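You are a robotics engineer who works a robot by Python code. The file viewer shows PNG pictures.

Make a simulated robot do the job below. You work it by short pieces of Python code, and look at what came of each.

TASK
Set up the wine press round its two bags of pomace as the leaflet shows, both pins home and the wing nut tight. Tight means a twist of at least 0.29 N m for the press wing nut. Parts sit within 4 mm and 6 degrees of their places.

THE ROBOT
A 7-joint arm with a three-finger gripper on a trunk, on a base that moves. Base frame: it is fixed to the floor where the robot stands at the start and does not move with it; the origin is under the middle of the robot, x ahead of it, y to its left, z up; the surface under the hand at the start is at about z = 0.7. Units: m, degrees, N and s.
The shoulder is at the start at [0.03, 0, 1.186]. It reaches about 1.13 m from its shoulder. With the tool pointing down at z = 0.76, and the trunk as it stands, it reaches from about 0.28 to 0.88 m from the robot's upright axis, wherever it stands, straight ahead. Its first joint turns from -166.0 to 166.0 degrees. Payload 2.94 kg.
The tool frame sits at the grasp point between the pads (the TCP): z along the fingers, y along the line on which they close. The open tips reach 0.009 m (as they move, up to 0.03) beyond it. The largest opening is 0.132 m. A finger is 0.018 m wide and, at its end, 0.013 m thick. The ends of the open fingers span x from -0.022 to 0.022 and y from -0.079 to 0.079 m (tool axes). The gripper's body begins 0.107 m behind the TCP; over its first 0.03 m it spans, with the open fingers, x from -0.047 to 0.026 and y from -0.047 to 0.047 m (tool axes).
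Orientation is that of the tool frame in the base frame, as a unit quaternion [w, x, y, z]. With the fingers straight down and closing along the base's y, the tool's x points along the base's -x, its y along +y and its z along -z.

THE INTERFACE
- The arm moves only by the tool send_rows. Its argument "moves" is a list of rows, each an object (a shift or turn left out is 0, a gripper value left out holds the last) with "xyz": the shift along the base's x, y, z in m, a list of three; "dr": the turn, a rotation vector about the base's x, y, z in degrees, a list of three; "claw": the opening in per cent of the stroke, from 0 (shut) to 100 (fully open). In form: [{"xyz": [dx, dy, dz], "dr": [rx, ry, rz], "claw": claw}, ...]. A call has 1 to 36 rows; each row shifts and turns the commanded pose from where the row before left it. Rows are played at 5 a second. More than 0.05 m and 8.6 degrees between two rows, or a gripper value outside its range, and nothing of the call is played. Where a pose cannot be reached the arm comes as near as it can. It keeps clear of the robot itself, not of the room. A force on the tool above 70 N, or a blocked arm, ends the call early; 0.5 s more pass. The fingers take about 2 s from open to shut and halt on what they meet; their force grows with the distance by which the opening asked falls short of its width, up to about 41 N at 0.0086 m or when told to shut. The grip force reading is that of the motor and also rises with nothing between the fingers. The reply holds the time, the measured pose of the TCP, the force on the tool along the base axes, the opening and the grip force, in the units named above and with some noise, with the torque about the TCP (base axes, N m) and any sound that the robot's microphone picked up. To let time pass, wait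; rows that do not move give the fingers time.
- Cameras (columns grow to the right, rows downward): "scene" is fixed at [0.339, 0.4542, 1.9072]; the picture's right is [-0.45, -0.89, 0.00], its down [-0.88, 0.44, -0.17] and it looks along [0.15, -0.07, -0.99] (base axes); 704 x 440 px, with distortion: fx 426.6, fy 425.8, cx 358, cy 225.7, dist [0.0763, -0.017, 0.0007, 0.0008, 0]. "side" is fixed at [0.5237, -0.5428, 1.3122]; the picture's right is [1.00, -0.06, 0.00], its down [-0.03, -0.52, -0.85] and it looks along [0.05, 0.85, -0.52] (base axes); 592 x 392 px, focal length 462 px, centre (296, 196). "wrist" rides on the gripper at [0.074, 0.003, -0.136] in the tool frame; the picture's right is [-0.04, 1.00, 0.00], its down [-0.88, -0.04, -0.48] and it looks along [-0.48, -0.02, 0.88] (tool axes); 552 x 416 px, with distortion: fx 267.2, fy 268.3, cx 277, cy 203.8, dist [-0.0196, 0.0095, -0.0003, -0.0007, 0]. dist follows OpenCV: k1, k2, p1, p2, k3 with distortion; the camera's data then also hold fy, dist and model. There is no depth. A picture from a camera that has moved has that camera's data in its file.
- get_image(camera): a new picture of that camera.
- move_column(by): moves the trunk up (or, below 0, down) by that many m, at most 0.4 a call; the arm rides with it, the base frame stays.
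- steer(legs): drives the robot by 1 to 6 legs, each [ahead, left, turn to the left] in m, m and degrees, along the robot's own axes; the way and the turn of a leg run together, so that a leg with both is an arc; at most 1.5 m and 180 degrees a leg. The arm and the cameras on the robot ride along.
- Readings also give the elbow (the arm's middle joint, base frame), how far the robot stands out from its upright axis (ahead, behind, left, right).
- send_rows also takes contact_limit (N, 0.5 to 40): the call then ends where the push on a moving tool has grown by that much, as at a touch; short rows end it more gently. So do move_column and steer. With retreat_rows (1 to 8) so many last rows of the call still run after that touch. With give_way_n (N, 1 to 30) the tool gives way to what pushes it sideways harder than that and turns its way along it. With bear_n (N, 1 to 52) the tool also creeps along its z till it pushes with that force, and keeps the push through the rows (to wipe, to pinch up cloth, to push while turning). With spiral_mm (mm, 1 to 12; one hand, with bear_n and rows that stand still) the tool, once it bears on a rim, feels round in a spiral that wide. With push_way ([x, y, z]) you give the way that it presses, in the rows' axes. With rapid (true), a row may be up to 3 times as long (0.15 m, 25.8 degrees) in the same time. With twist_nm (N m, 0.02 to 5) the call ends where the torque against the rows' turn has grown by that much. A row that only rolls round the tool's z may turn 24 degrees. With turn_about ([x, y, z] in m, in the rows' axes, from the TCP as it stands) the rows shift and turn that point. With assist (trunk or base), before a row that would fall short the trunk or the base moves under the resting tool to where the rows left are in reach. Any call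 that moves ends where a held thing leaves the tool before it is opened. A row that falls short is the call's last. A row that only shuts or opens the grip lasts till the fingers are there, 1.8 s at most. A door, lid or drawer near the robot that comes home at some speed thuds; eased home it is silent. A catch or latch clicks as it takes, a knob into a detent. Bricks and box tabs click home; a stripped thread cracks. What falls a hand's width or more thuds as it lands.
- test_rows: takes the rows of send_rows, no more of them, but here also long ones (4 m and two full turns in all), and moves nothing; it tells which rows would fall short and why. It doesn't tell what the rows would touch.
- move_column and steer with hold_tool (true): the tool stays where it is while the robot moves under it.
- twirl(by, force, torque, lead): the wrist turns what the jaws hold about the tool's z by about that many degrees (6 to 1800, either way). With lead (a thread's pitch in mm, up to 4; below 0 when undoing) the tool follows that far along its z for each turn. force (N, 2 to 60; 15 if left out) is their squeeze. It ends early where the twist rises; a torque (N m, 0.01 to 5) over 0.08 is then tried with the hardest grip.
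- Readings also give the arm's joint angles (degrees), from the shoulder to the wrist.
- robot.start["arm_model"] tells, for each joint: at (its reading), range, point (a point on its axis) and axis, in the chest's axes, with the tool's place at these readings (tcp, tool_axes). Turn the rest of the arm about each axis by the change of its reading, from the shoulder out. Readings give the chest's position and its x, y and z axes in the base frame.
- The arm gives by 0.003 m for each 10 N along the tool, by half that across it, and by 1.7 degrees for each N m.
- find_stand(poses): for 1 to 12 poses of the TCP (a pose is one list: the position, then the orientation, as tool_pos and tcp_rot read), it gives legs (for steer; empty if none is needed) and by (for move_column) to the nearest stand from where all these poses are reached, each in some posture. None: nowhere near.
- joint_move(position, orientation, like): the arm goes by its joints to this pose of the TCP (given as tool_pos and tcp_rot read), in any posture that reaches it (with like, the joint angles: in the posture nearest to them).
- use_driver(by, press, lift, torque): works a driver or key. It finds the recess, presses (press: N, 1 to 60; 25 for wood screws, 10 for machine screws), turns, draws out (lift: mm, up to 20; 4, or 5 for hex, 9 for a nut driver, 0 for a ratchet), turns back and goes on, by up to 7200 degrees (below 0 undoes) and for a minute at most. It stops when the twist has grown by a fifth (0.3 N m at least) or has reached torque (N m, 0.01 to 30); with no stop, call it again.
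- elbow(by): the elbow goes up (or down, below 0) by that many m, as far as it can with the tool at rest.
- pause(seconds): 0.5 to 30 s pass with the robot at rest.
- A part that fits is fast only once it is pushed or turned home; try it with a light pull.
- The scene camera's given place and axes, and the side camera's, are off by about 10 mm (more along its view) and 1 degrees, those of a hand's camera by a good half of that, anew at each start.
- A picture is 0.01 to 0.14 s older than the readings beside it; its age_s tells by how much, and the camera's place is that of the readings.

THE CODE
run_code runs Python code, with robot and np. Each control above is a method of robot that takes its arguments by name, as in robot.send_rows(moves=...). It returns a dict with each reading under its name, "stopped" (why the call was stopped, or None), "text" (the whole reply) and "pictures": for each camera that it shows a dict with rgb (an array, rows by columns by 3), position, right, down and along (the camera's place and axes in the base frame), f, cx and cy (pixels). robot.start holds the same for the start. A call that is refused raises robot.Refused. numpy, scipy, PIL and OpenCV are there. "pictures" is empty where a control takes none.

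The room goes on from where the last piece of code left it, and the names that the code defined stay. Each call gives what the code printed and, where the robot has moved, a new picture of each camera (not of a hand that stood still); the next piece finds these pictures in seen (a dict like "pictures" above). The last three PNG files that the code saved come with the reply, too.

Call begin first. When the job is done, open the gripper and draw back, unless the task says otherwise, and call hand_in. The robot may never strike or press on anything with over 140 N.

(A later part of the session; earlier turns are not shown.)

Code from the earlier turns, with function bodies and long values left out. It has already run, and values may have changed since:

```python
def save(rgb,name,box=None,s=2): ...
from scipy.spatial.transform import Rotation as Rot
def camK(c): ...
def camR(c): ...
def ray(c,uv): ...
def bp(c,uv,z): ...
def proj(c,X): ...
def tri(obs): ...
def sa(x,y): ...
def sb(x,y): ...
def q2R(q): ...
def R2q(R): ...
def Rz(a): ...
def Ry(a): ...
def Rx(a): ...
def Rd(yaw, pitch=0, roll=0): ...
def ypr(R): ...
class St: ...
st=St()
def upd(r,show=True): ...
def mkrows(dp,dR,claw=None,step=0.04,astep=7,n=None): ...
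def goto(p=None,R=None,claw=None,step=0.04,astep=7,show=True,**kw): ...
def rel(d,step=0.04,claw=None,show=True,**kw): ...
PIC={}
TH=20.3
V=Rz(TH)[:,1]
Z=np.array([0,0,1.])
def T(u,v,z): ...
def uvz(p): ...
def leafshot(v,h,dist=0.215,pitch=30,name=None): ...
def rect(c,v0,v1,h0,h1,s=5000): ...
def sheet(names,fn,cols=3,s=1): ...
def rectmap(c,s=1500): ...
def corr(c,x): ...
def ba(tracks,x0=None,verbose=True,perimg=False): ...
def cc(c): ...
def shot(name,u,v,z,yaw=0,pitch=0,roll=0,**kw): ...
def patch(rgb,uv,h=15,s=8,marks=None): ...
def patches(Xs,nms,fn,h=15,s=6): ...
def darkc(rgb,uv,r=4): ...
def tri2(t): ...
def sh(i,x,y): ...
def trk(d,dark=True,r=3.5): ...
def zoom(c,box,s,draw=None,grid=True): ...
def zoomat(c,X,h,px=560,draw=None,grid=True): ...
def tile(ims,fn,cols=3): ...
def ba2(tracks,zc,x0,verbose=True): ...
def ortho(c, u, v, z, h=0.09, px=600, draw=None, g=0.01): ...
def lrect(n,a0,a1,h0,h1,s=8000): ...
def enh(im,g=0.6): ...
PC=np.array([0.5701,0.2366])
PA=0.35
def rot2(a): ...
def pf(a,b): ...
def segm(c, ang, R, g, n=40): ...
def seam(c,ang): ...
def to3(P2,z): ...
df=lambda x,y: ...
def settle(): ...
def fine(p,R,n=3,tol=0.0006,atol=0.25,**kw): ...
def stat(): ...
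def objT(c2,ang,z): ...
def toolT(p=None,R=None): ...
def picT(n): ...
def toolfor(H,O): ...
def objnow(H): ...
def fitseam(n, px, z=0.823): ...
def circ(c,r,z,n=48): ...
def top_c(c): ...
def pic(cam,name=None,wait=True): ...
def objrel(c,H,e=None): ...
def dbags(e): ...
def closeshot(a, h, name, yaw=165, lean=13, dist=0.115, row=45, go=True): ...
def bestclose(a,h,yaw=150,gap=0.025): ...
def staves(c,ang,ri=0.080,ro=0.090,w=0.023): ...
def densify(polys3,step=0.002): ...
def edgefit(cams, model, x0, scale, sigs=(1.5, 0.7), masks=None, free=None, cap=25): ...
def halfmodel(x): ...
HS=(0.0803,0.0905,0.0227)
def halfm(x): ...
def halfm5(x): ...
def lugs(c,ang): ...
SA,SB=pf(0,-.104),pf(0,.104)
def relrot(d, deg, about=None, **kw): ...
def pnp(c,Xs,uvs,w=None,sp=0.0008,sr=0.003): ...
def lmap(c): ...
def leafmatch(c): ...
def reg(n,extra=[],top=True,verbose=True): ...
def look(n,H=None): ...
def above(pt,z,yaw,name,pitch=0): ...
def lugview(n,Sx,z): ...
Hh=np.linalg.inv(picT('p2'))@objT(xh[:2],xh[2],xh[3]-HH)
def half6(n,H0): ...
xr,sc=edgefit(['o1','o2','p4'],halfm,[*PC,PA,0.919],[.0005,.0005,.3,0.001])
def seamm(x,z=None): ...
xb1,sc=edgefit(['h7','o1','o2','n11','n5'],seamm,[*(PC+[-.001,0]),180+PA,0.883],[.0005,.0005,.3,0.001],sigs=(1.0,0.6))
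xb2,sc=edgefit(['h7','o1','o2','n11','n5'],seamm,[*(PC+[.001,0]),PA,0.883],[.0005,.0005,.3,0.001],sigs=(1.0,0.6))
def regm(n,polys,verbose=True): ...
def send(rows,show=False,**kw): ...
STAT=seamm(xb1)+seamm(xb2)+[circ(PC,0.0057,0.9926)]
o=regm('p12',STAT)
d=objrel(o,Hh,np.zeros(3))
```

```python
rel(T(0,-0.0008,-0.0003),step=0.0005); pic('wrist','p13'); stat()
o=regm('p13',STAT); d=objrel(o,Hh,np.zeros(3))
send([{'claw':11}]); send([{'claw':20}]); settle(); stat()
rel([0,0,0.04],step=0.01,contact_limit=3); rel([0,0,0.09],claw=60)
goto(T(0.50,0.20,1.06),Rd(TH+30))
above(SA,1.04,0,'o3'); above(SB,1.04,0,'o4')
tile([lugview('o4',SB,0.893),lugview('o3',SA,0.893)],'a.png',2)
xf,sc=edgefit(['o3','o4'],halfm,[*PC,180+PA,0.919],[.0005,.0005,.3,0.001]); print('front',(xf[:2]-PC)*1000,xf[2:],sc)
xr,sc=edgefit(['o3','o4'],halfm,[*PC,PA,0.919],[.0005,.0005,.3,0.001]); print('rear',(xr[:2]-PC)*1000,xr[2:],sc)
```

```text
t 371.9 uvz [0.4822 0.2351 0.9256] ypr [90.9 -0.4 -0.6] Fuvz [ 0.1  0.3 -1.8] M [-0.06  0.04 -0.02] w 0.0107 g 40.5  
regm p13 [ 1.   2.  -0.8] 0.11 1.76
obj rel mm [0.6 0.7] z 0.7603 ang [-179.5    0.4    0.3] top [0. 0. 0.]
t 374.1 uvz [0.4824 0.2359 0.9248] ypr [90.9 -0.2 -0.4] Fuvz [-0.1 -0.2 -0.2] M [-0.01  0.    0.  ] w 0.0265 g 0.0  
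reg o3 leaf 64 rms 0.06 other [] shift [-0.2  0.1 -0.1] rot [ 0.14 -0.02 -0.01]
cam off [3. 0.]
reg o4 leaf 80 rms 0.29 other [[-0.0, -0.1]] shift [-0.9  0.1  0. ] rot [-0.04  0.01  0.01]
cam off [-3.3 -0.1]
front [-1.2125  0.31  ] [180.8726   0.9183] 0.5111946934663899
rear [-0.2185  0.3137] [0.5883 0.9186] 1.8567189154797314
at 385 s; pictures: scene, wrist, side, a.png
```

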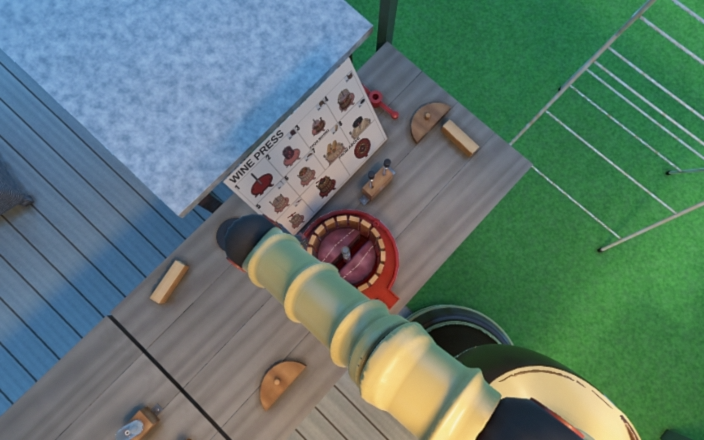

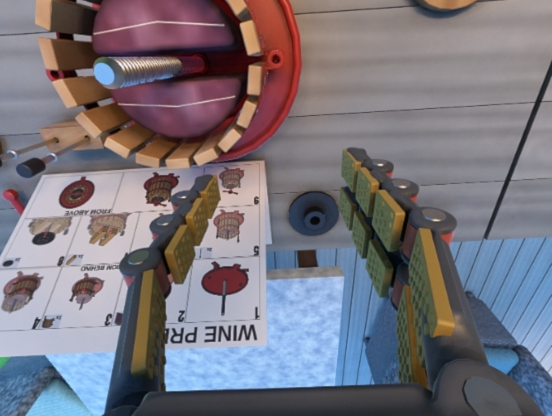

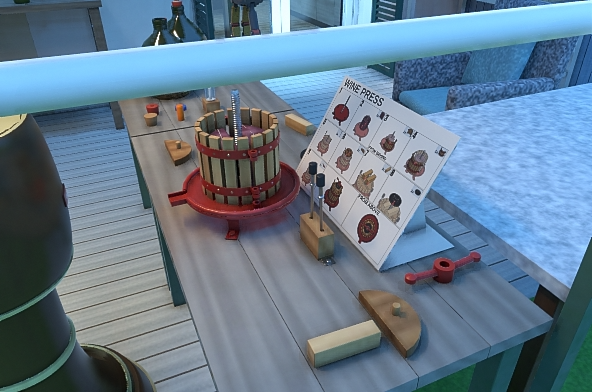

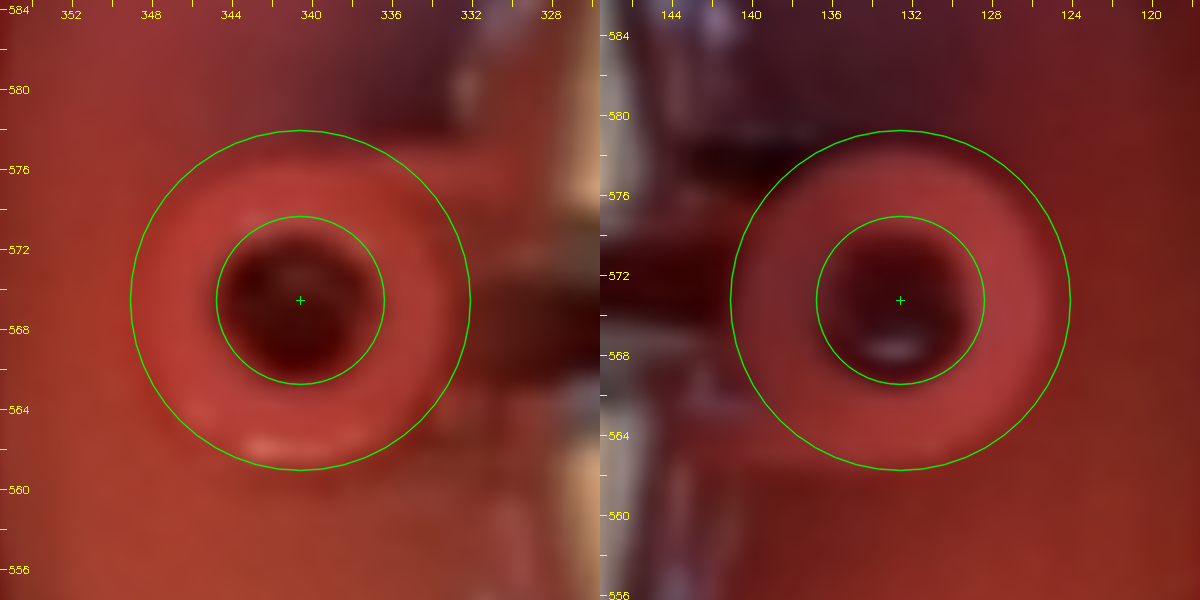

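```python
goto(T(0.57,0.415,1.04),Rd(TH+90))
above(SB,0.89,90,'o5')
goto(st.p+Z*0.15)
shot('o6',0.56,0.237,1.05,0); reg('o6')
goto(T(0.57,0.06,1.05),Rd(TH-90))
above(SA,0.94,-90,'o7')
goto(st.p+Z*0.10)
def lugview(n,Sx,z): return enh(ortho(n,Sx[0],Sx[1],z,0.012,720,[uvz(circ(Sx,0.004,0)),[Sx]],g=0.002),0.6)
tile([lugview('o5',SB,0.888),lugview('o7',SA,0.888)],'a.png',2)
xf,sc=edgefit(['o6'],halfm,[*PC,180+PA,0.919],[.0005,.0005,.3,0.001]); print('front',(xf[:2]-PC)*1000,xf[2:],sc)
xr,sc=edgefit(['o6'],halfm,[*PC,PA,0.919],[.0005,.0005,.3,0.001]); print('rear',(xr[:2]-PC)*1000,xr[2:],sc)
tile([ortho('o6',*PC,0.919,0.115,1000,staves(xf[:2],xf[2],*HS)+staves(xr[:2],xr[2],*HS))],'b.png',1)
```

```text
no features
cam off [-0.3  0.3]
o6 [0.5625 0.235  1.052 ] [20.2  0.4  0.1] [0.15, 0.12, -0.33] None
reg o6 leaf 72 rms 0.12 other [[0.0, -0.0]] shift [0.1 0.1 0.1] rot [-0.07 -0.03 -0.02]
reg o7 leaf 28 rms 0.11 other [] shift [-0.2 -0.  -0.2] rot [ 0.04 -0.08 -0.  ]
cam off [1.9 1.5]
front [-1.3764  0.444 ] [180.8192   0.9185] 1.9718919508018606
rear [0.2194 0.1862] [0.7123 0.9175] 1.3331194138757805
at 401 s; pictures: scene, wrist, side, a.png, b.png
```

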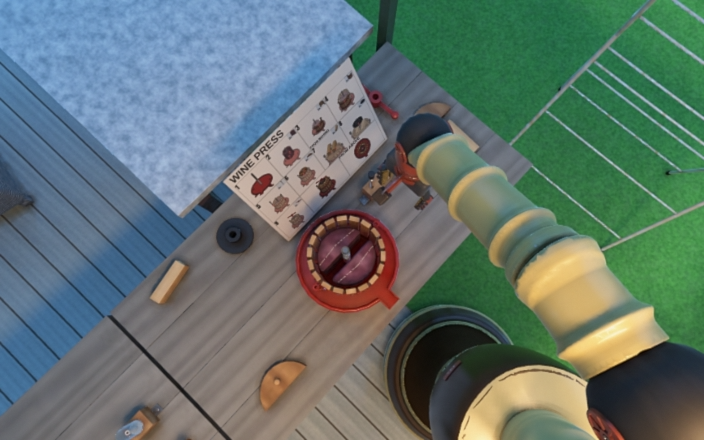

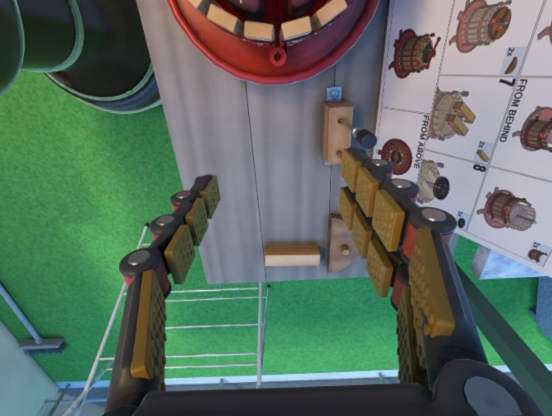

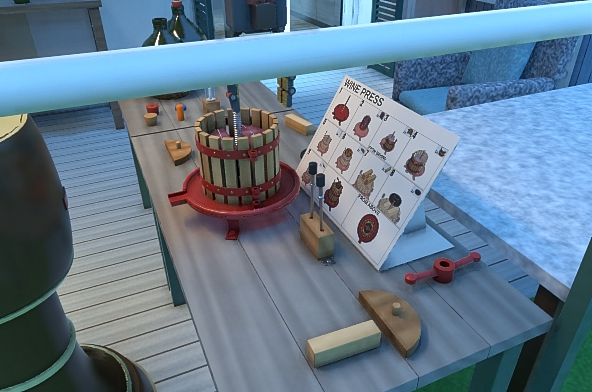

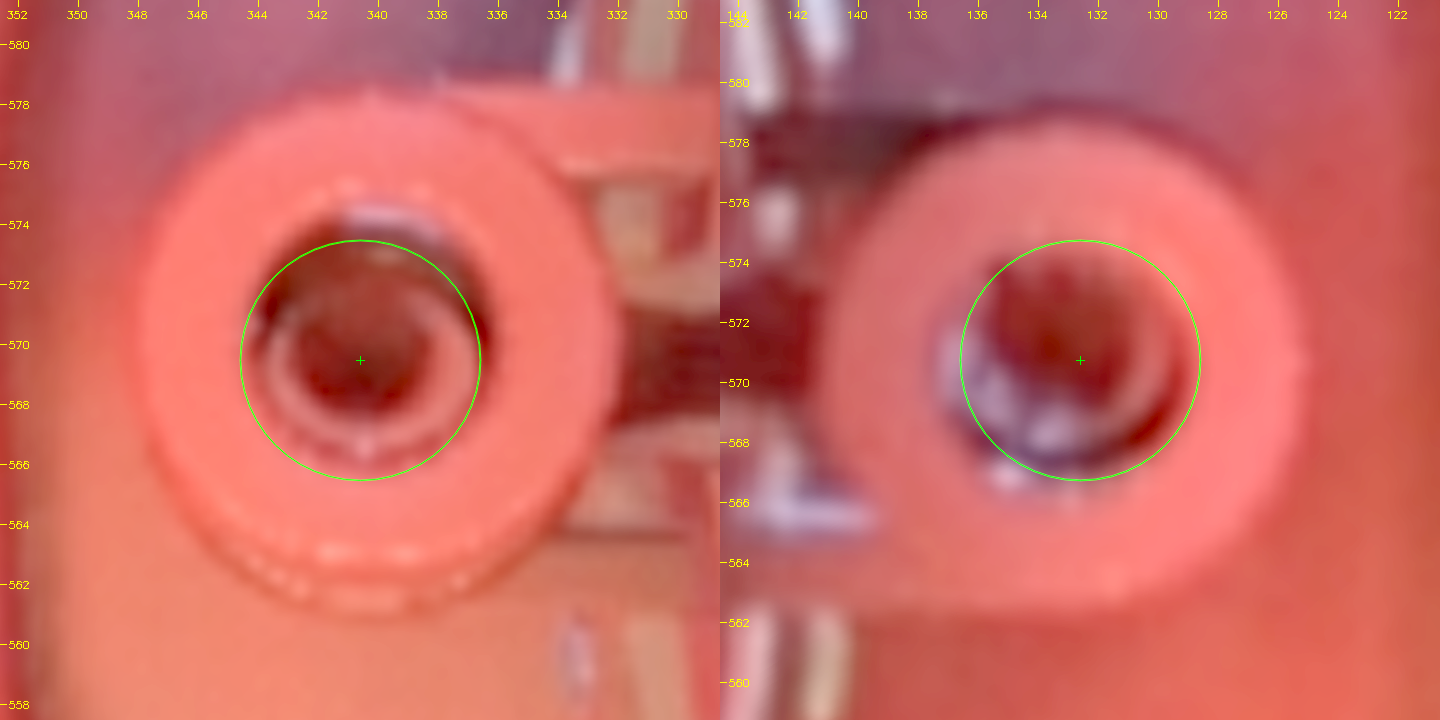

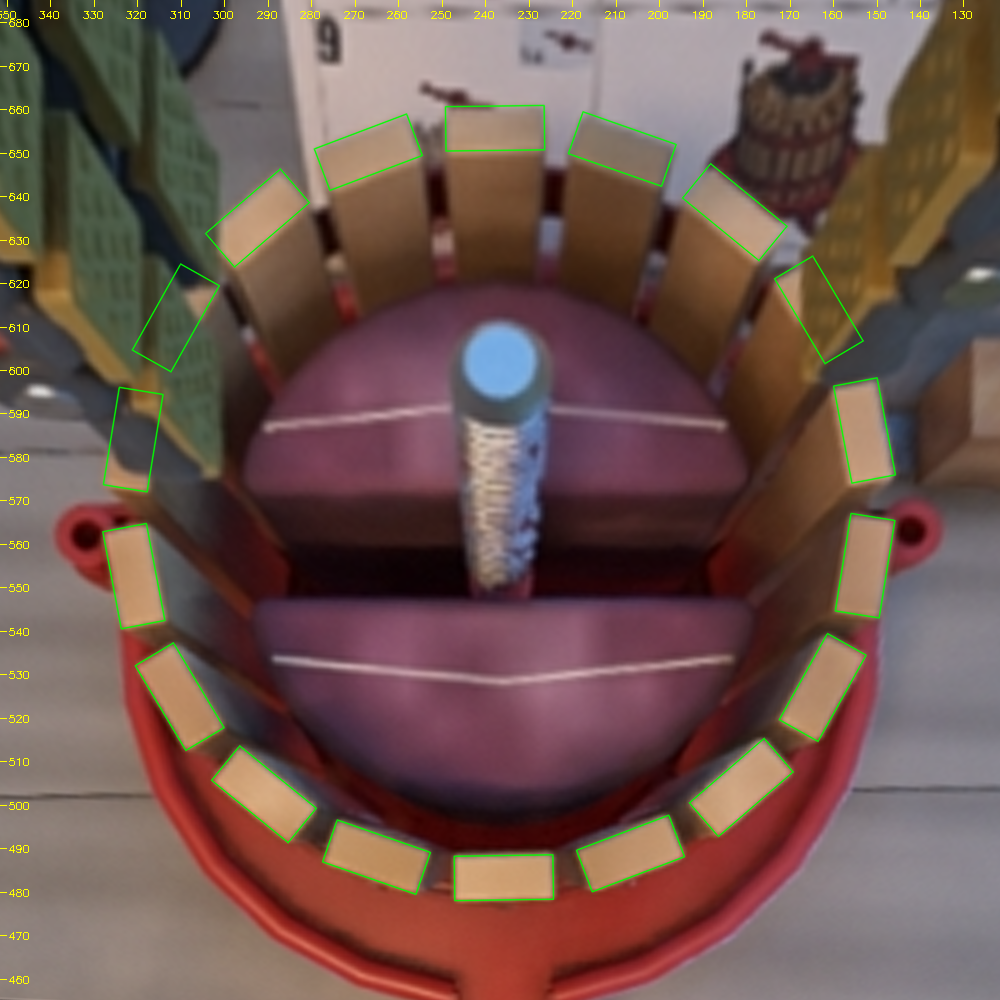

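```python
shot('q0',0.60,0.03,1.0,0); reg('q0')
shot('q1',0.66,-0.06,0.95,90); reg('q1')
shot('q2',0.73,0.035,0.97,0); reg('q2')
goto(st.p+Z*0.05)
pic('side','q0d',False)
tile([zoomat(n,T(0.655,0.035,0.82),h,600) for n,h in (('q0',70),('q1',110),('q2',70),('q0d',55),('p1',110),('r4',90))],'a.png',3)
```

```text
q0 [0.602  0.0302 0.9982] [20.5  0.1 -0.4] [-0.21, -0.36, 0.18] None
reg q0 leaf 63 rms 0.12 other [] shift [ 0.4  0.5 -0.4] rot [-0.03 -0.04 -0.05]
q1 [ 0.6595 -0.0596  0.9506] [110.2   0.2  -0. ] [0.16, 0.08, -0.03] None
reg q1 leaf 65 rms 0.13 other [] shift [0.1 1.2 0.8] rot [ 0.13 -0.05 -0.09]
q2 [0.7318 0.0332 0.9711] [20.4  0.2 -0. ] [0.16, -0.03, 0.02] None
reg q2 leaf 71 rms 0.12 other [] shift [0.1 0.9 0.1] rot [-0.02  0.03 -0.02]
at 413 s; pictures: scene, wrist, side, a.png
```

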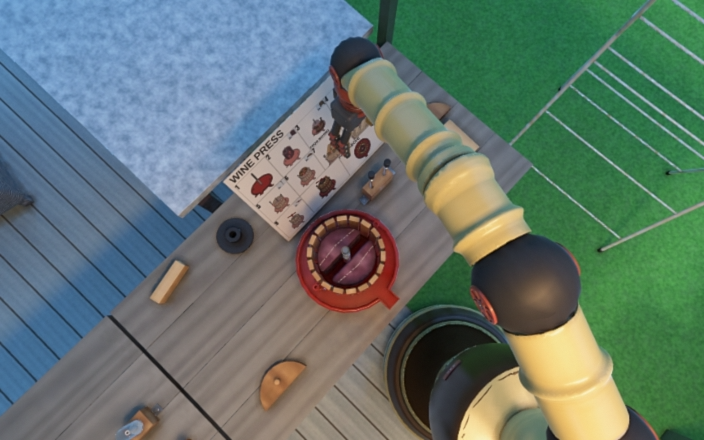

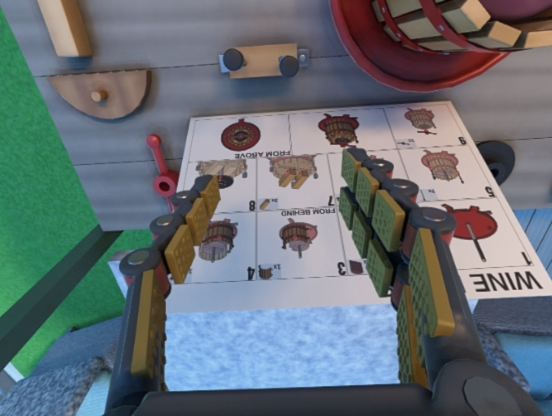

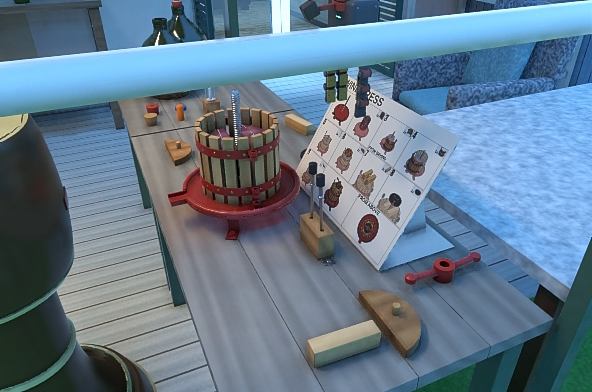

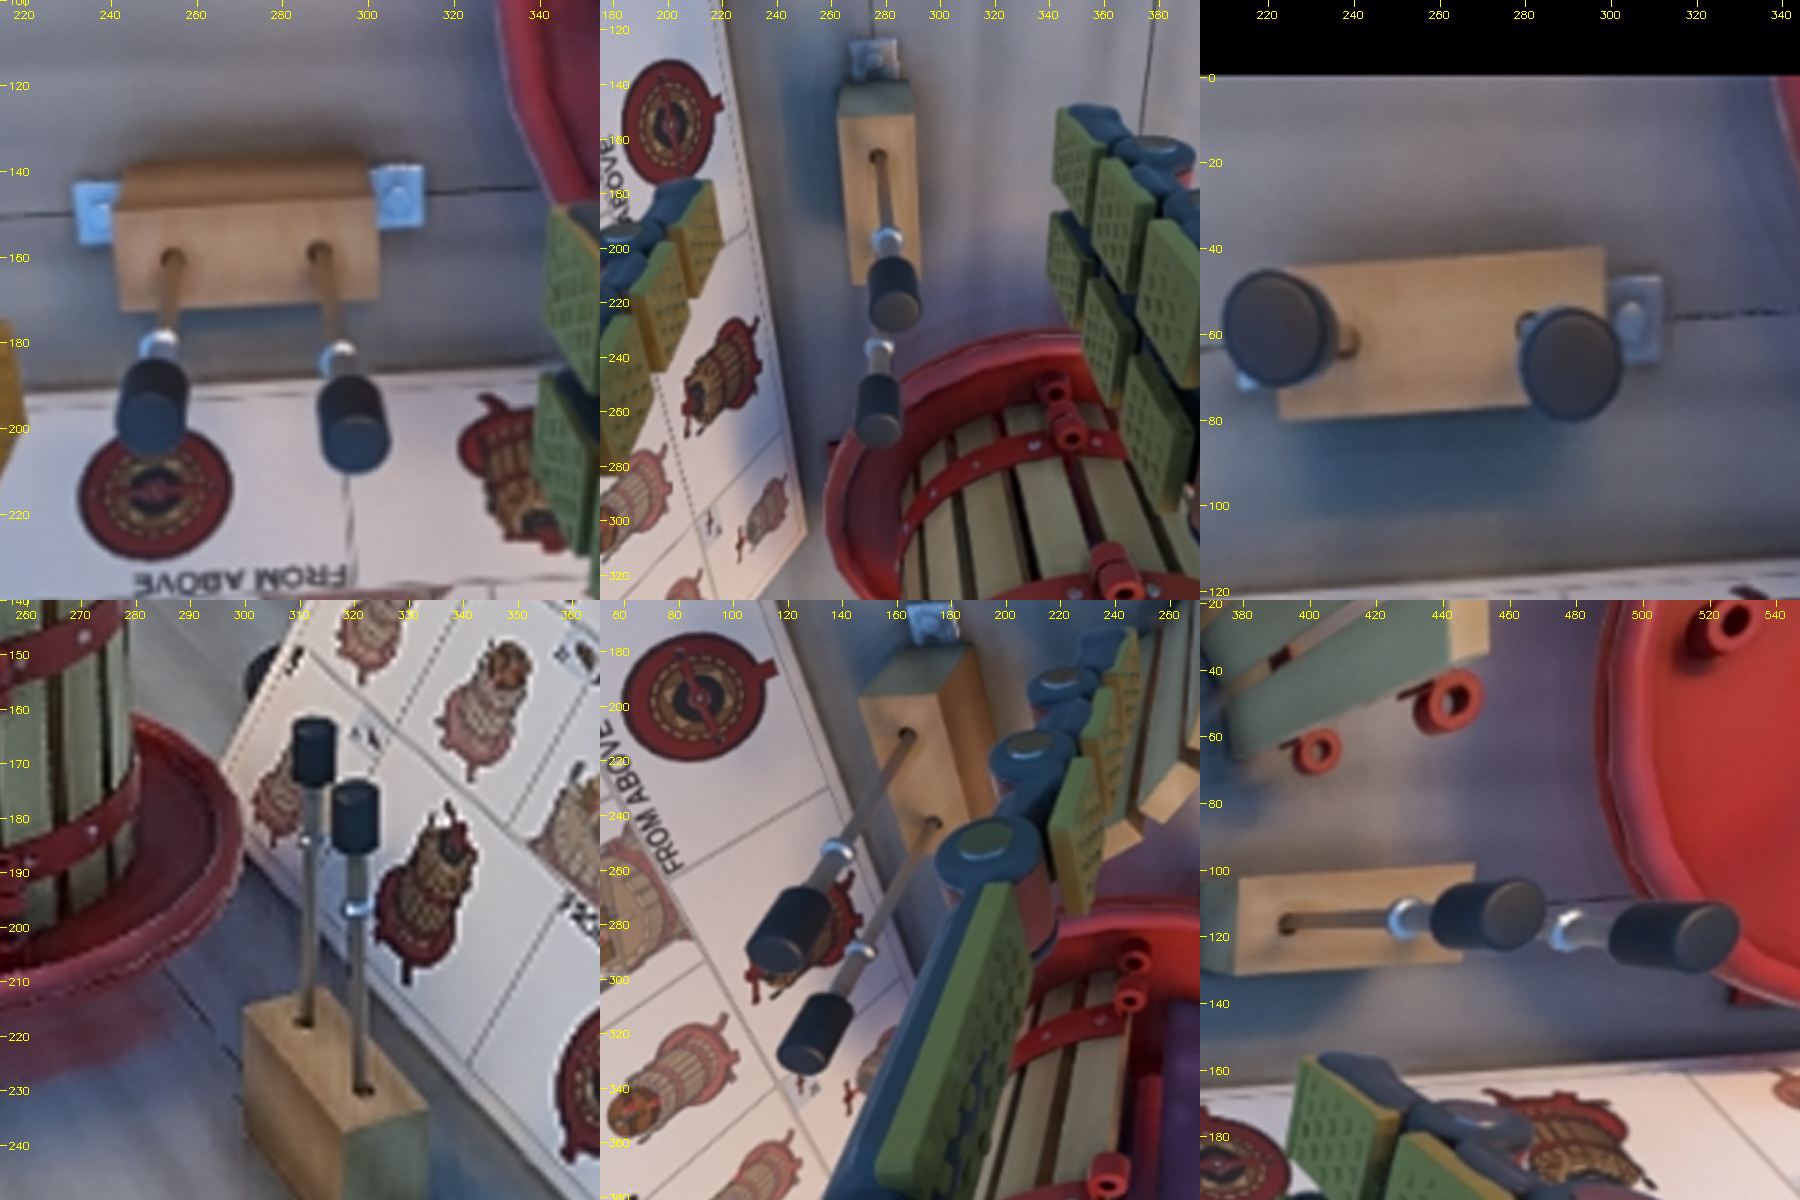

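```python
reg('r4'); reg('p1')
PT1=tri2({'q0':(249.2,198.9),'q1':(283.5,223),'q2':(221.5,58.5),'r4':(460,112.9)})
PT2=tri2({'q0':(296.8,203.6),'q1':(277.3,266.3),'q2':(290.8,67.2),'r4':(518.5,120.1)})
PH1=tri2({'q0':(254.4,160.4),'q1':(277,166.2),'q2':(237.4,61.8),'r4':(393.7,116.2)})
PH2=tri2({'q0':(288.4,158.8),'q2':(281,58.5),'q0d':(310.7,217)})
PK1=tri2({'q0':(251.3,180.3),'q1':(280.2,197),'r4':(428.8,114.4)})
PK2=tri2({'q0':(292.9,183.3),'q1':(277.7,236.6),'r4':(477.4,117.4)})
def cylring(c,ax,r,n=24):
    ax=ax/np.linalg.norm(ax); a=np.cross(ax,V); a/=np.linalg.norm(a); b=np.cross(ax,a); t=np.linspace(0,2*np.pi,n+1)
    return c+r*(np.cos(t)[:,None]*a+np.sin(t)[:,None]*b)
def pindraw(top,ax):
    ax=ax/np.linalg.norm(ax)
    return [cylring(top-ax*0.001,ax,0.0085),cylring(top-ax*0.025,ax,0.0085),cylring(top-ax*0.047,ax,0.005),cylring(top-ax*0.09,ax,0.003)]
tile([zoomat(n,T(0.655,0.035,0.82),h,900,pindraw(PT1,PT1-PH1)+pindraw(PT2,PT2-PH2)) for n,h in (('q0d',50),('p1',90))],'a.png',2)
```

```text
reg r4 leaf 17 rms 0.14 other [] shift [ 0.4  1.5 -0.7] rot [-0.07 -0.03 -0.07]
reg p1 leaf 46 rms 0.11 other [] shift [-0.1  1.3  0.5] rot [-0.07  0.08 -0.06]
[ 0.6575 -0.0029  0.8857] [(-0.1, -0.5), (-0.3, -0.2), (-0.4, -0.2), (0.6, 0.4)]
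[0.6655 0.0468 0.8863] [(0.2, -0.2), (-0.2, 0.0), (-0.4, -0.4), (0.1, 0.2)]
[ 0.662  -0.0072  0.7595] [(-0.0, 0.1), (0.0, 0.1), (0.1, -0.1), (-0.3, -0.0)]
[0.6613 0.0426 0.7601] [(0.0, -0.2), (0.1, -0.1), (0.2, -0.0)]
[ 0.6588 -0.0043  0.8384] [(0.4, 0.5), (0.5, -0.3), (-0.1, -0.1)]
[0.6642 0.0451 0.8394] [(0.1, 0.2), (0.2, -0.3), (0.2, 0.1)]
at 413 s; pictures: a.png
```

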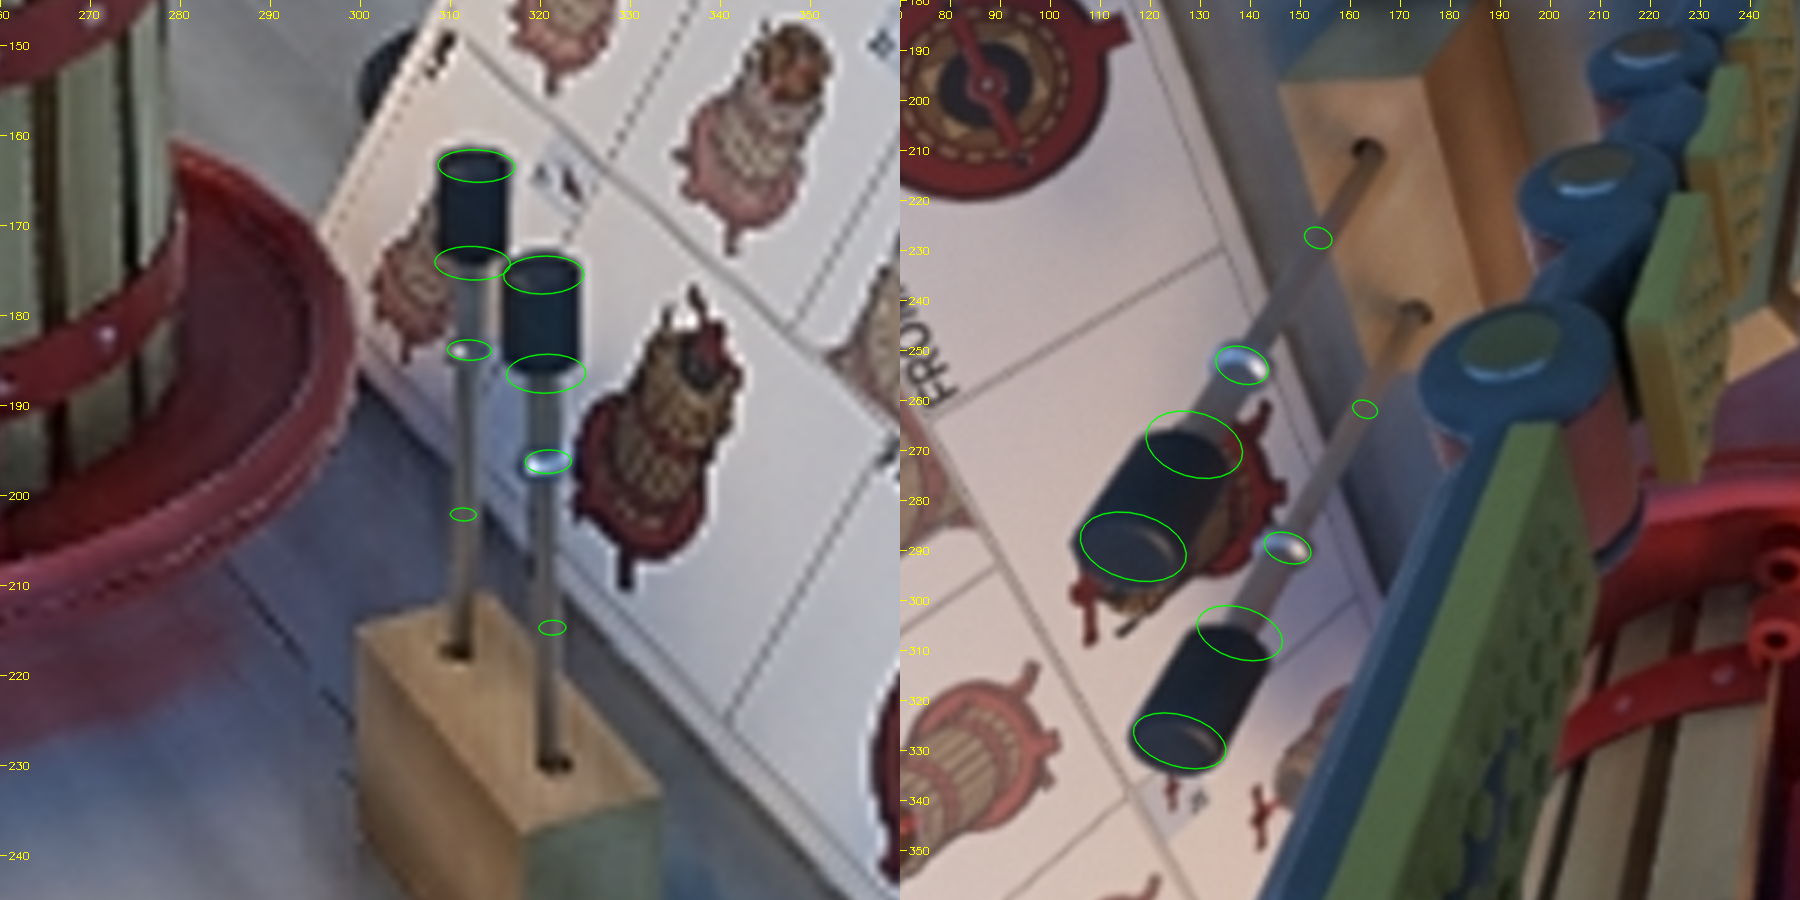

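```python
def tiltR(ax,yaw):
    ax=ax/np.linalg.norm(ax); r=np.cross(Z,ax); return Rot.from_rotvec(r/np.linalg.norm(r)*np.arcsin(np.linalg.norm(r))).as_matrix()@Rd(TH+yaw)
ax1=(PT1-PH1)/np.linalg.norm(PT1-PH1); Rg=tiltR(ax1,90)
pg=PT1+ax1*0.0085
goto(pg+ax1*0.08,Rg,claw=30); goto(pg+ax1*0.03,Rg,step=0.02)
pic('wrist','q3'); o=reg('q3'); stat()
print((uvz(pg+ax1*0.03-o['tp'])*1000).round(1))
tile([zoomat('q3',PT1,70,900,pindraw(PT1,ax1)+[[o['tp']+o['tR'][:,2]*0.0385]])],'a.png',1)
```

```text
reg q3 leaf 57 rms 0.11 other [] shift [-0.7  1.8  0.6] rot [ 0.03  0.02 -0.02]
t 417.3 uvz [ 0.6566 -0.003   0.9224] ypr [89.7 -1.8 -1.8] Fuvz [-0.3  0.  -0.2] M [0. 0. 0.] w 0.0393 g 0.1  
[ 0.7 -0.5  1. ]
at 417 s; pictures: scene, wrist, side, a.png
```

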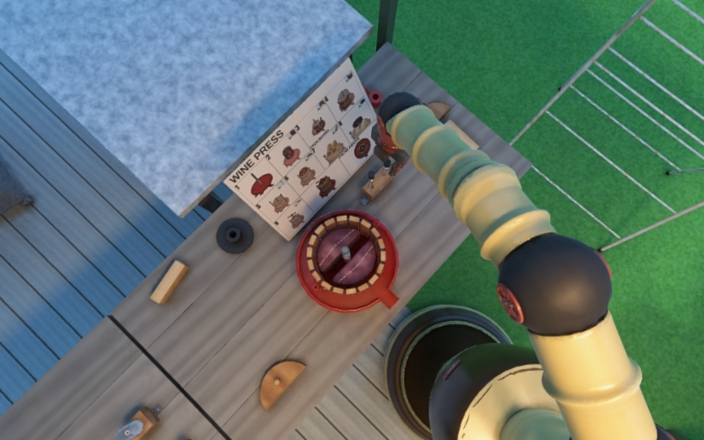

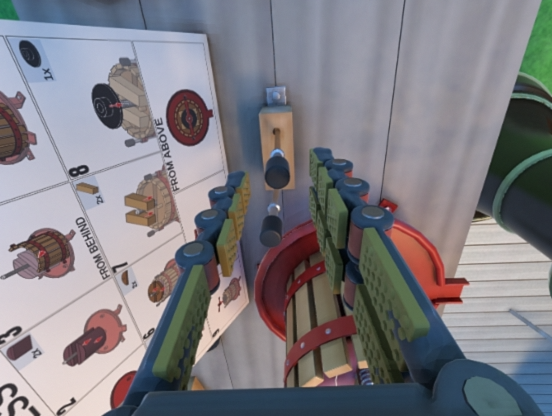

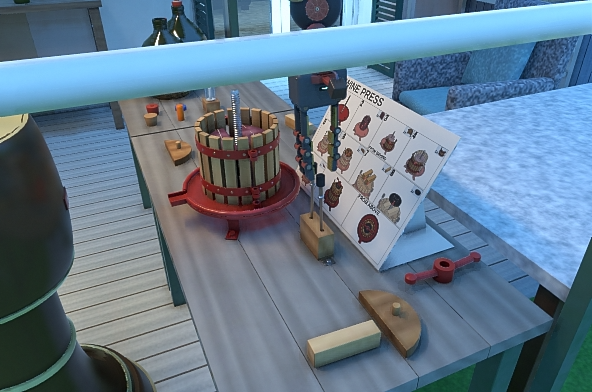

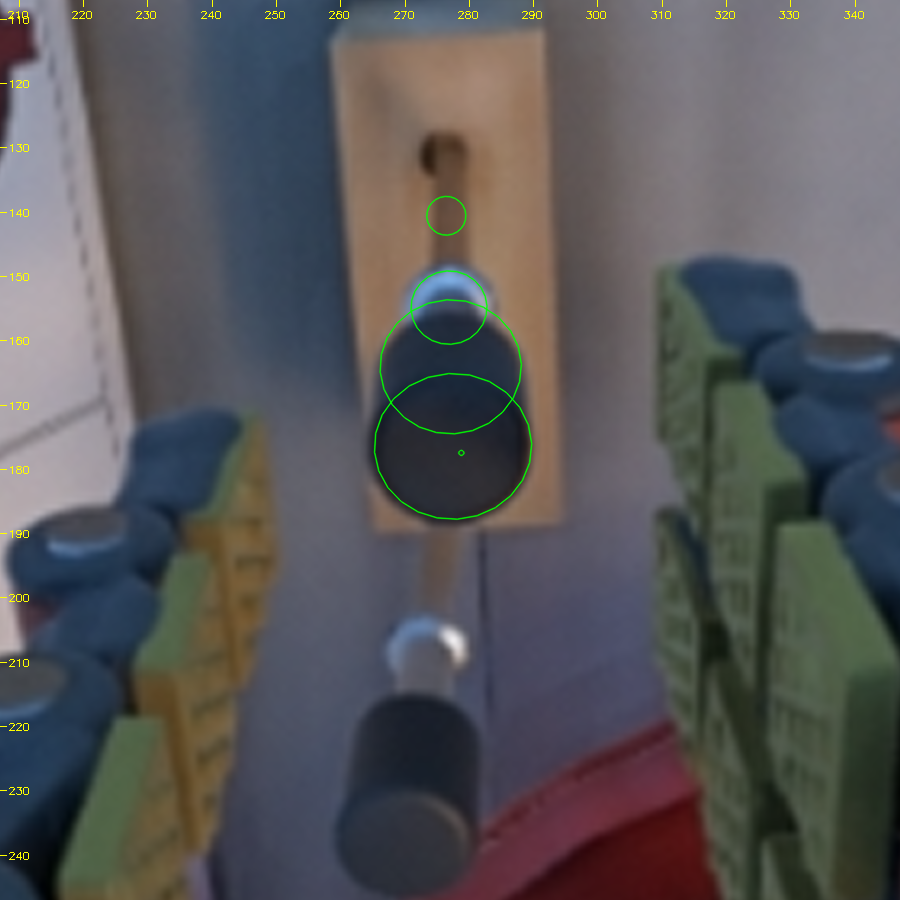

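```python
rel(pg-o['tp'],step=0.01,contact_limit=4); settle(); stat()
send([{'claw':17}]); send([{'claw':0}]); pic('wrist','q4'); stat()
rel(ax1*0.03,step=0.003,contact_limit=8); settle(); stat()
rel(ax1*0.05,step=0.005,contact_limit=8); pic('wrist','q5'); pic('side','q5d',False); stat()
tile([zoom('q4',(230,90,330,230),6),zoom('q5',(230,90,330,230),6),zoomat('q5d',st.p-Z*0.09,60,840)],'a.png',3)
```

```text
t 419.5 uvz [ 0.658  -0.0046  0.8947] ypr [89.7 -1.8 -1.8] Fuvz [-0.1 -0.3 -0. ] M [-0.    0.02  0.  ] w 0.0393 g 0.0  
t 421.8 uvz [ 0.658  -0.0045  0.8941] ypr [89.7 -2.  -2.1] Fuvz [ 0.  -0.1  0.1] M [-0.02 -0.03 -0.02] w 0.0168 g 41.3  
t 424.7 uvz [ 0.6588 -0.0034  0.9255] ypr [89.7 -1.8 -1.8] Fuvz [ 0.1 -0.3 -0.2] M [ 0.   -0.05 -0.01] w 0.0168 g 41.0  
t 427.6 uvz [ 0.6561 -0.0016  0.9739] ypr [89.6 -1.8 -1.8] Fuvz [ 0.1 -0.1 -0.3] M [-0.02 -0.    0.  ] w 0.0168 g 41.0
at 428 s; pictures: scene, wrist, side
```

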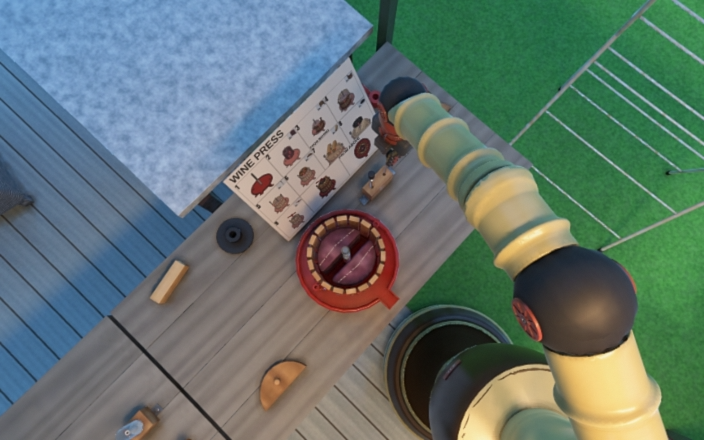

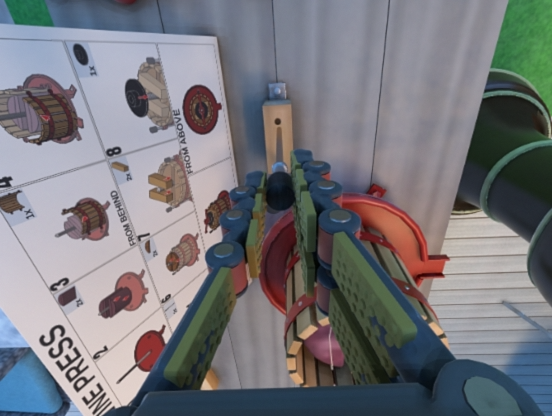

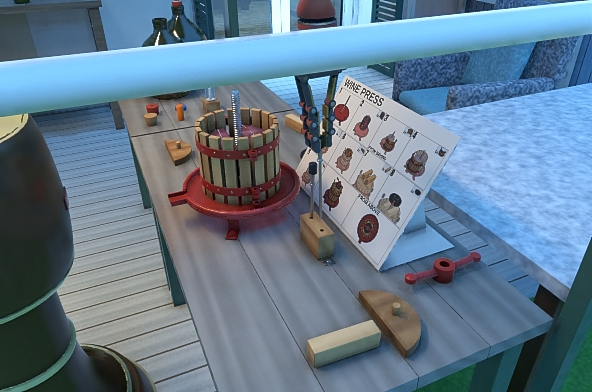

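```python
def tile(ims,fn,cols=3):
    H=max(i.shape[0] for i in ims);Wd=max(i.shape[1] for i in ims)
    ims=[np.pad(i,((0,H-i.shape[0]),(0,Wd-i.shape[1]),(0,0))) for i in ims]
    while len(ims)%cols: ims.append(ims[0]*0)
    im=np.vstack([np.hstack(ims[i:i+cols]) for i in range(0,len(ims),cols)])
    save(im,fn,None,min(1,1900/max(im.shape[:2])))
goto(T(0.63,-0.02,1.0),Rd(TH+90),step=0.02)
goto(T(0.50,-0.10,0.96),Rd(TH+90),step=0.02)
pic('wrist','q6'); pic('side','q6d',False); stat(); reg('q6')
axis=[np.array([st.p,st.p-Z*0.2])]
tile([zoom('q6',(250,100,310,200),9),zoomat('q6d',st.p-Z*0.11,60,900,[[st.p-Z*d] for d in (0.17,0.18,0.19,0.2)])],'a.png',2)
```

```text
t 431.3 uvz [ 0.4995 -0.1014  0.9597] ypr [89.8 -0.2 -0.1] Fuvz [ 0.2 -0.1 -0.4] M [ 0.04 -0.01  0.03] w 0.0168 g 41.2  
reg q6 leaf 67 rms 0.13 other [] shift [ 0.3  1.2 -0. ] rot [ 0.13  0.02 -0.05]
at 431 s; pictures: scene, wrist, side, a.png
```

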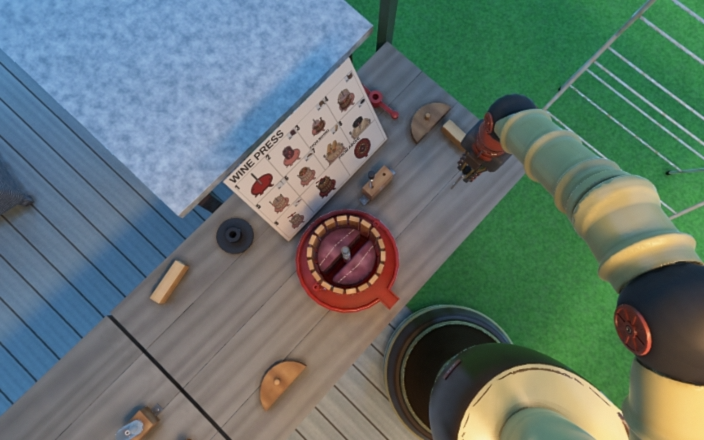

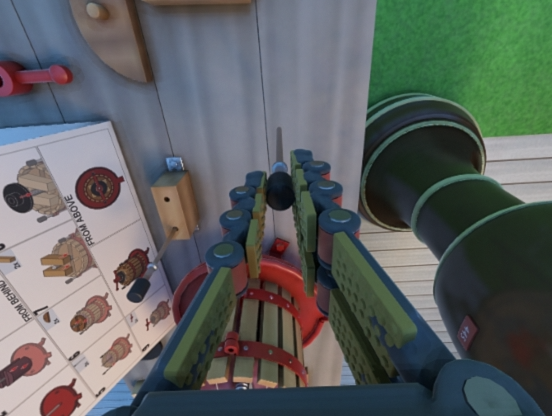

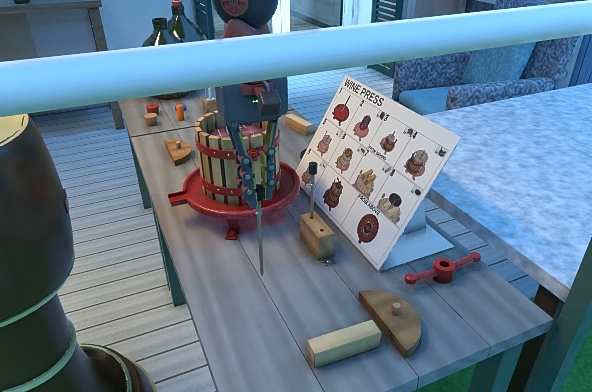

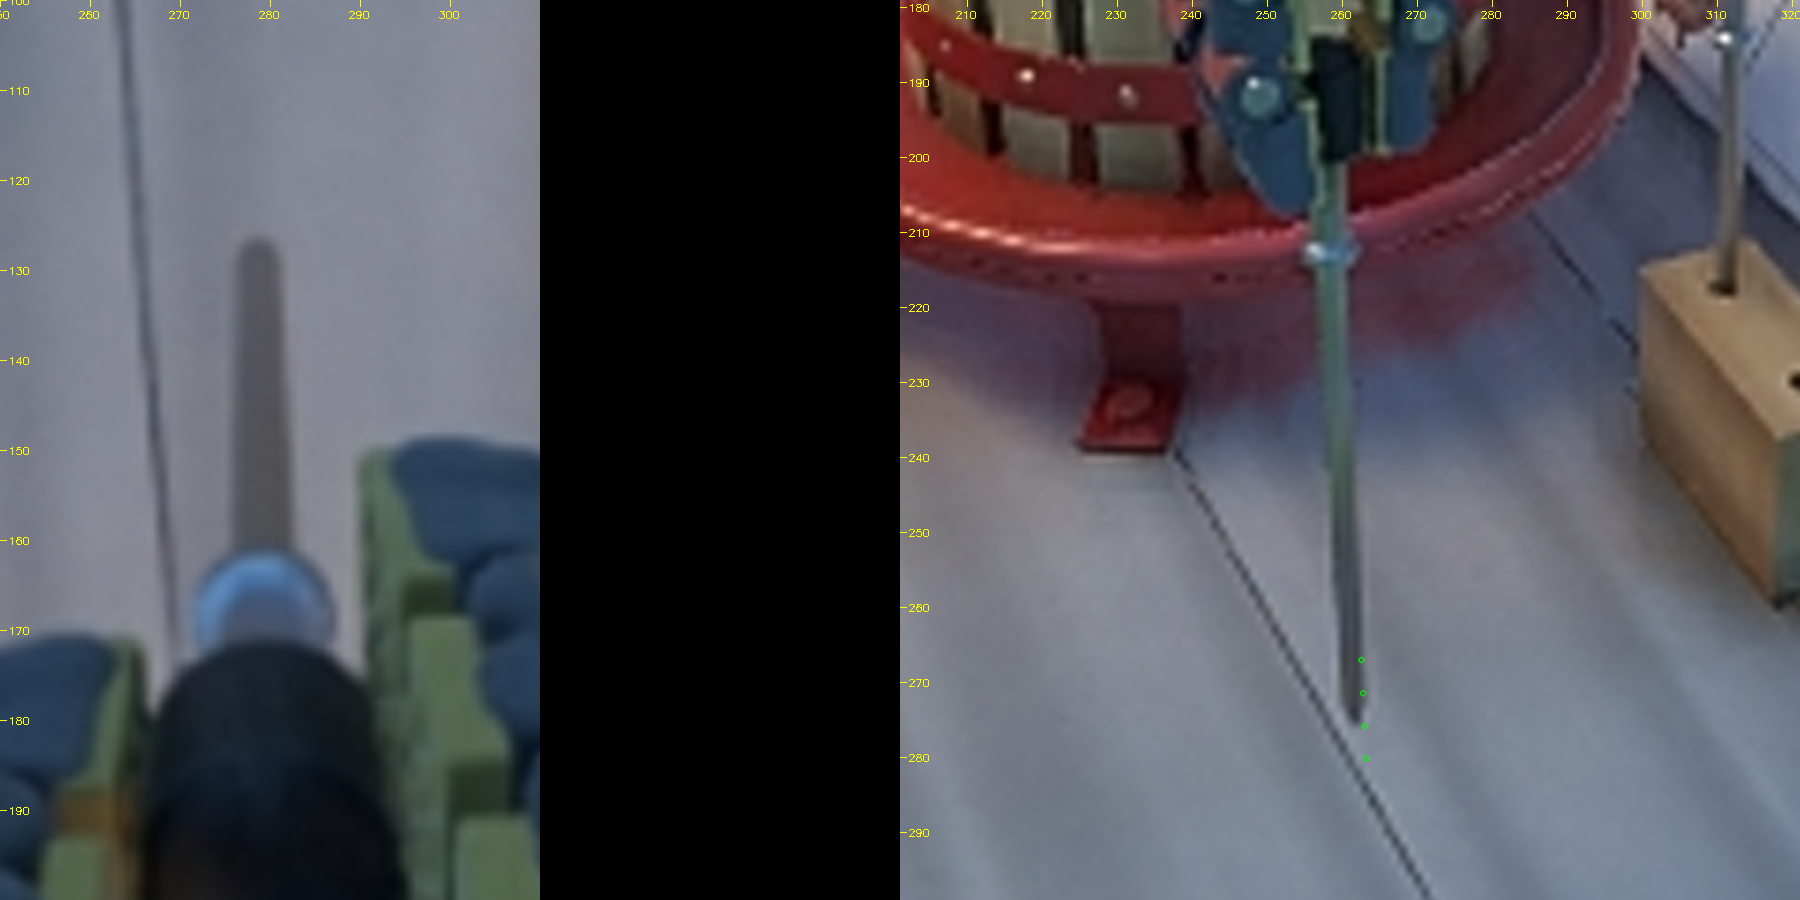

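```python
def intool(n,uv,zt):
    c=PIC[n]; k=cc(n); o=c['tR'].T@(k['position']-c['tp']); r=c['tR'].T@ray(k,uv); return o+r*(zt-o[2])/r[2]
tipT=intool('q6',(278.7,128.7),0.186); colT=intool('q6',(279.6,168.4),0.056); print(tipT*1000,colT*1000)
print(tri([(cc('q6'),(278.7,128.7)),(cc('q6d'),(261.4,274))])[0]-PIC['q6']['tp'])
def pinpose(S2,ztip,yaw):
    a=(tipT-colT)/np.linalg.norm(tipT-colT); r=np.cross(a,[0,0,1.]); R=Rd(TH+yaw)@Rot.from_rotvec(r).as_matrix()
    return T(S2[0],S2[1],ztip)-R@tipT,R
LA_=SA+[0,0.0005]
p,R=pinpose(LA_,0.94,90); print(uvz(p),ypr(R))
goto([st.p[0],st.p[1],p[2]],R,step=0.03); goto(p,R,step=0.03)
p,R=pinpose(LA_,0.902,90); goto(p,R,step=0.01,contact_limit=3)
def pinlook(n,S2,show=True):
    pic('wrist',n); o=reg(n); tp=o['tp']+o['tR']@tipT; cp=o['tp']+o['tR']@colT; a=uvz(cp-tp); 
    e=(uvz(tp)[:2]-S2)*1000; print('tip off mm',e.round(1),'ztip',(tp[2]-0.003).round(4),'lean deg',np.degrees(a[:2]/a[2]).round(2)); stat()
    if show: tile([zoomat(n,T(*S2,0.893),35,900,[circ(S2,0.004,0.893),circ(S2,0.008,0.893),[tp]])],'a.png',1)
    return e
e=pinlook('q7',LA_)
```

```text
[ -1.8294   1.594  186.    ] [-0.3324  0.8615 56.    ]
[-0.0018  0.0012 -0.1874]
[0.5713 0.1334 1.126 ] [110.2981  -0.6597  -0.3228]
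reg q7 leaf 82 rms 0.06 other [] shift [-0.4  0.2  0.4] rot [ 0.01  0.09 -0.09]
tip off mm [-0.1 -0.3] ztip 0.9002 lean deg [0.01 0.01]
t 438.8 uvz [0.572  0.1329 1.0884] ypr [89.7 -0.6 -0.3] Fuvz [ 0.1 -0.  -0.2] M [ 0.    0.01 -0.02] w 0.0168 g 40.8
at 439 s; pictures: scene, wrist, side, a.png
```

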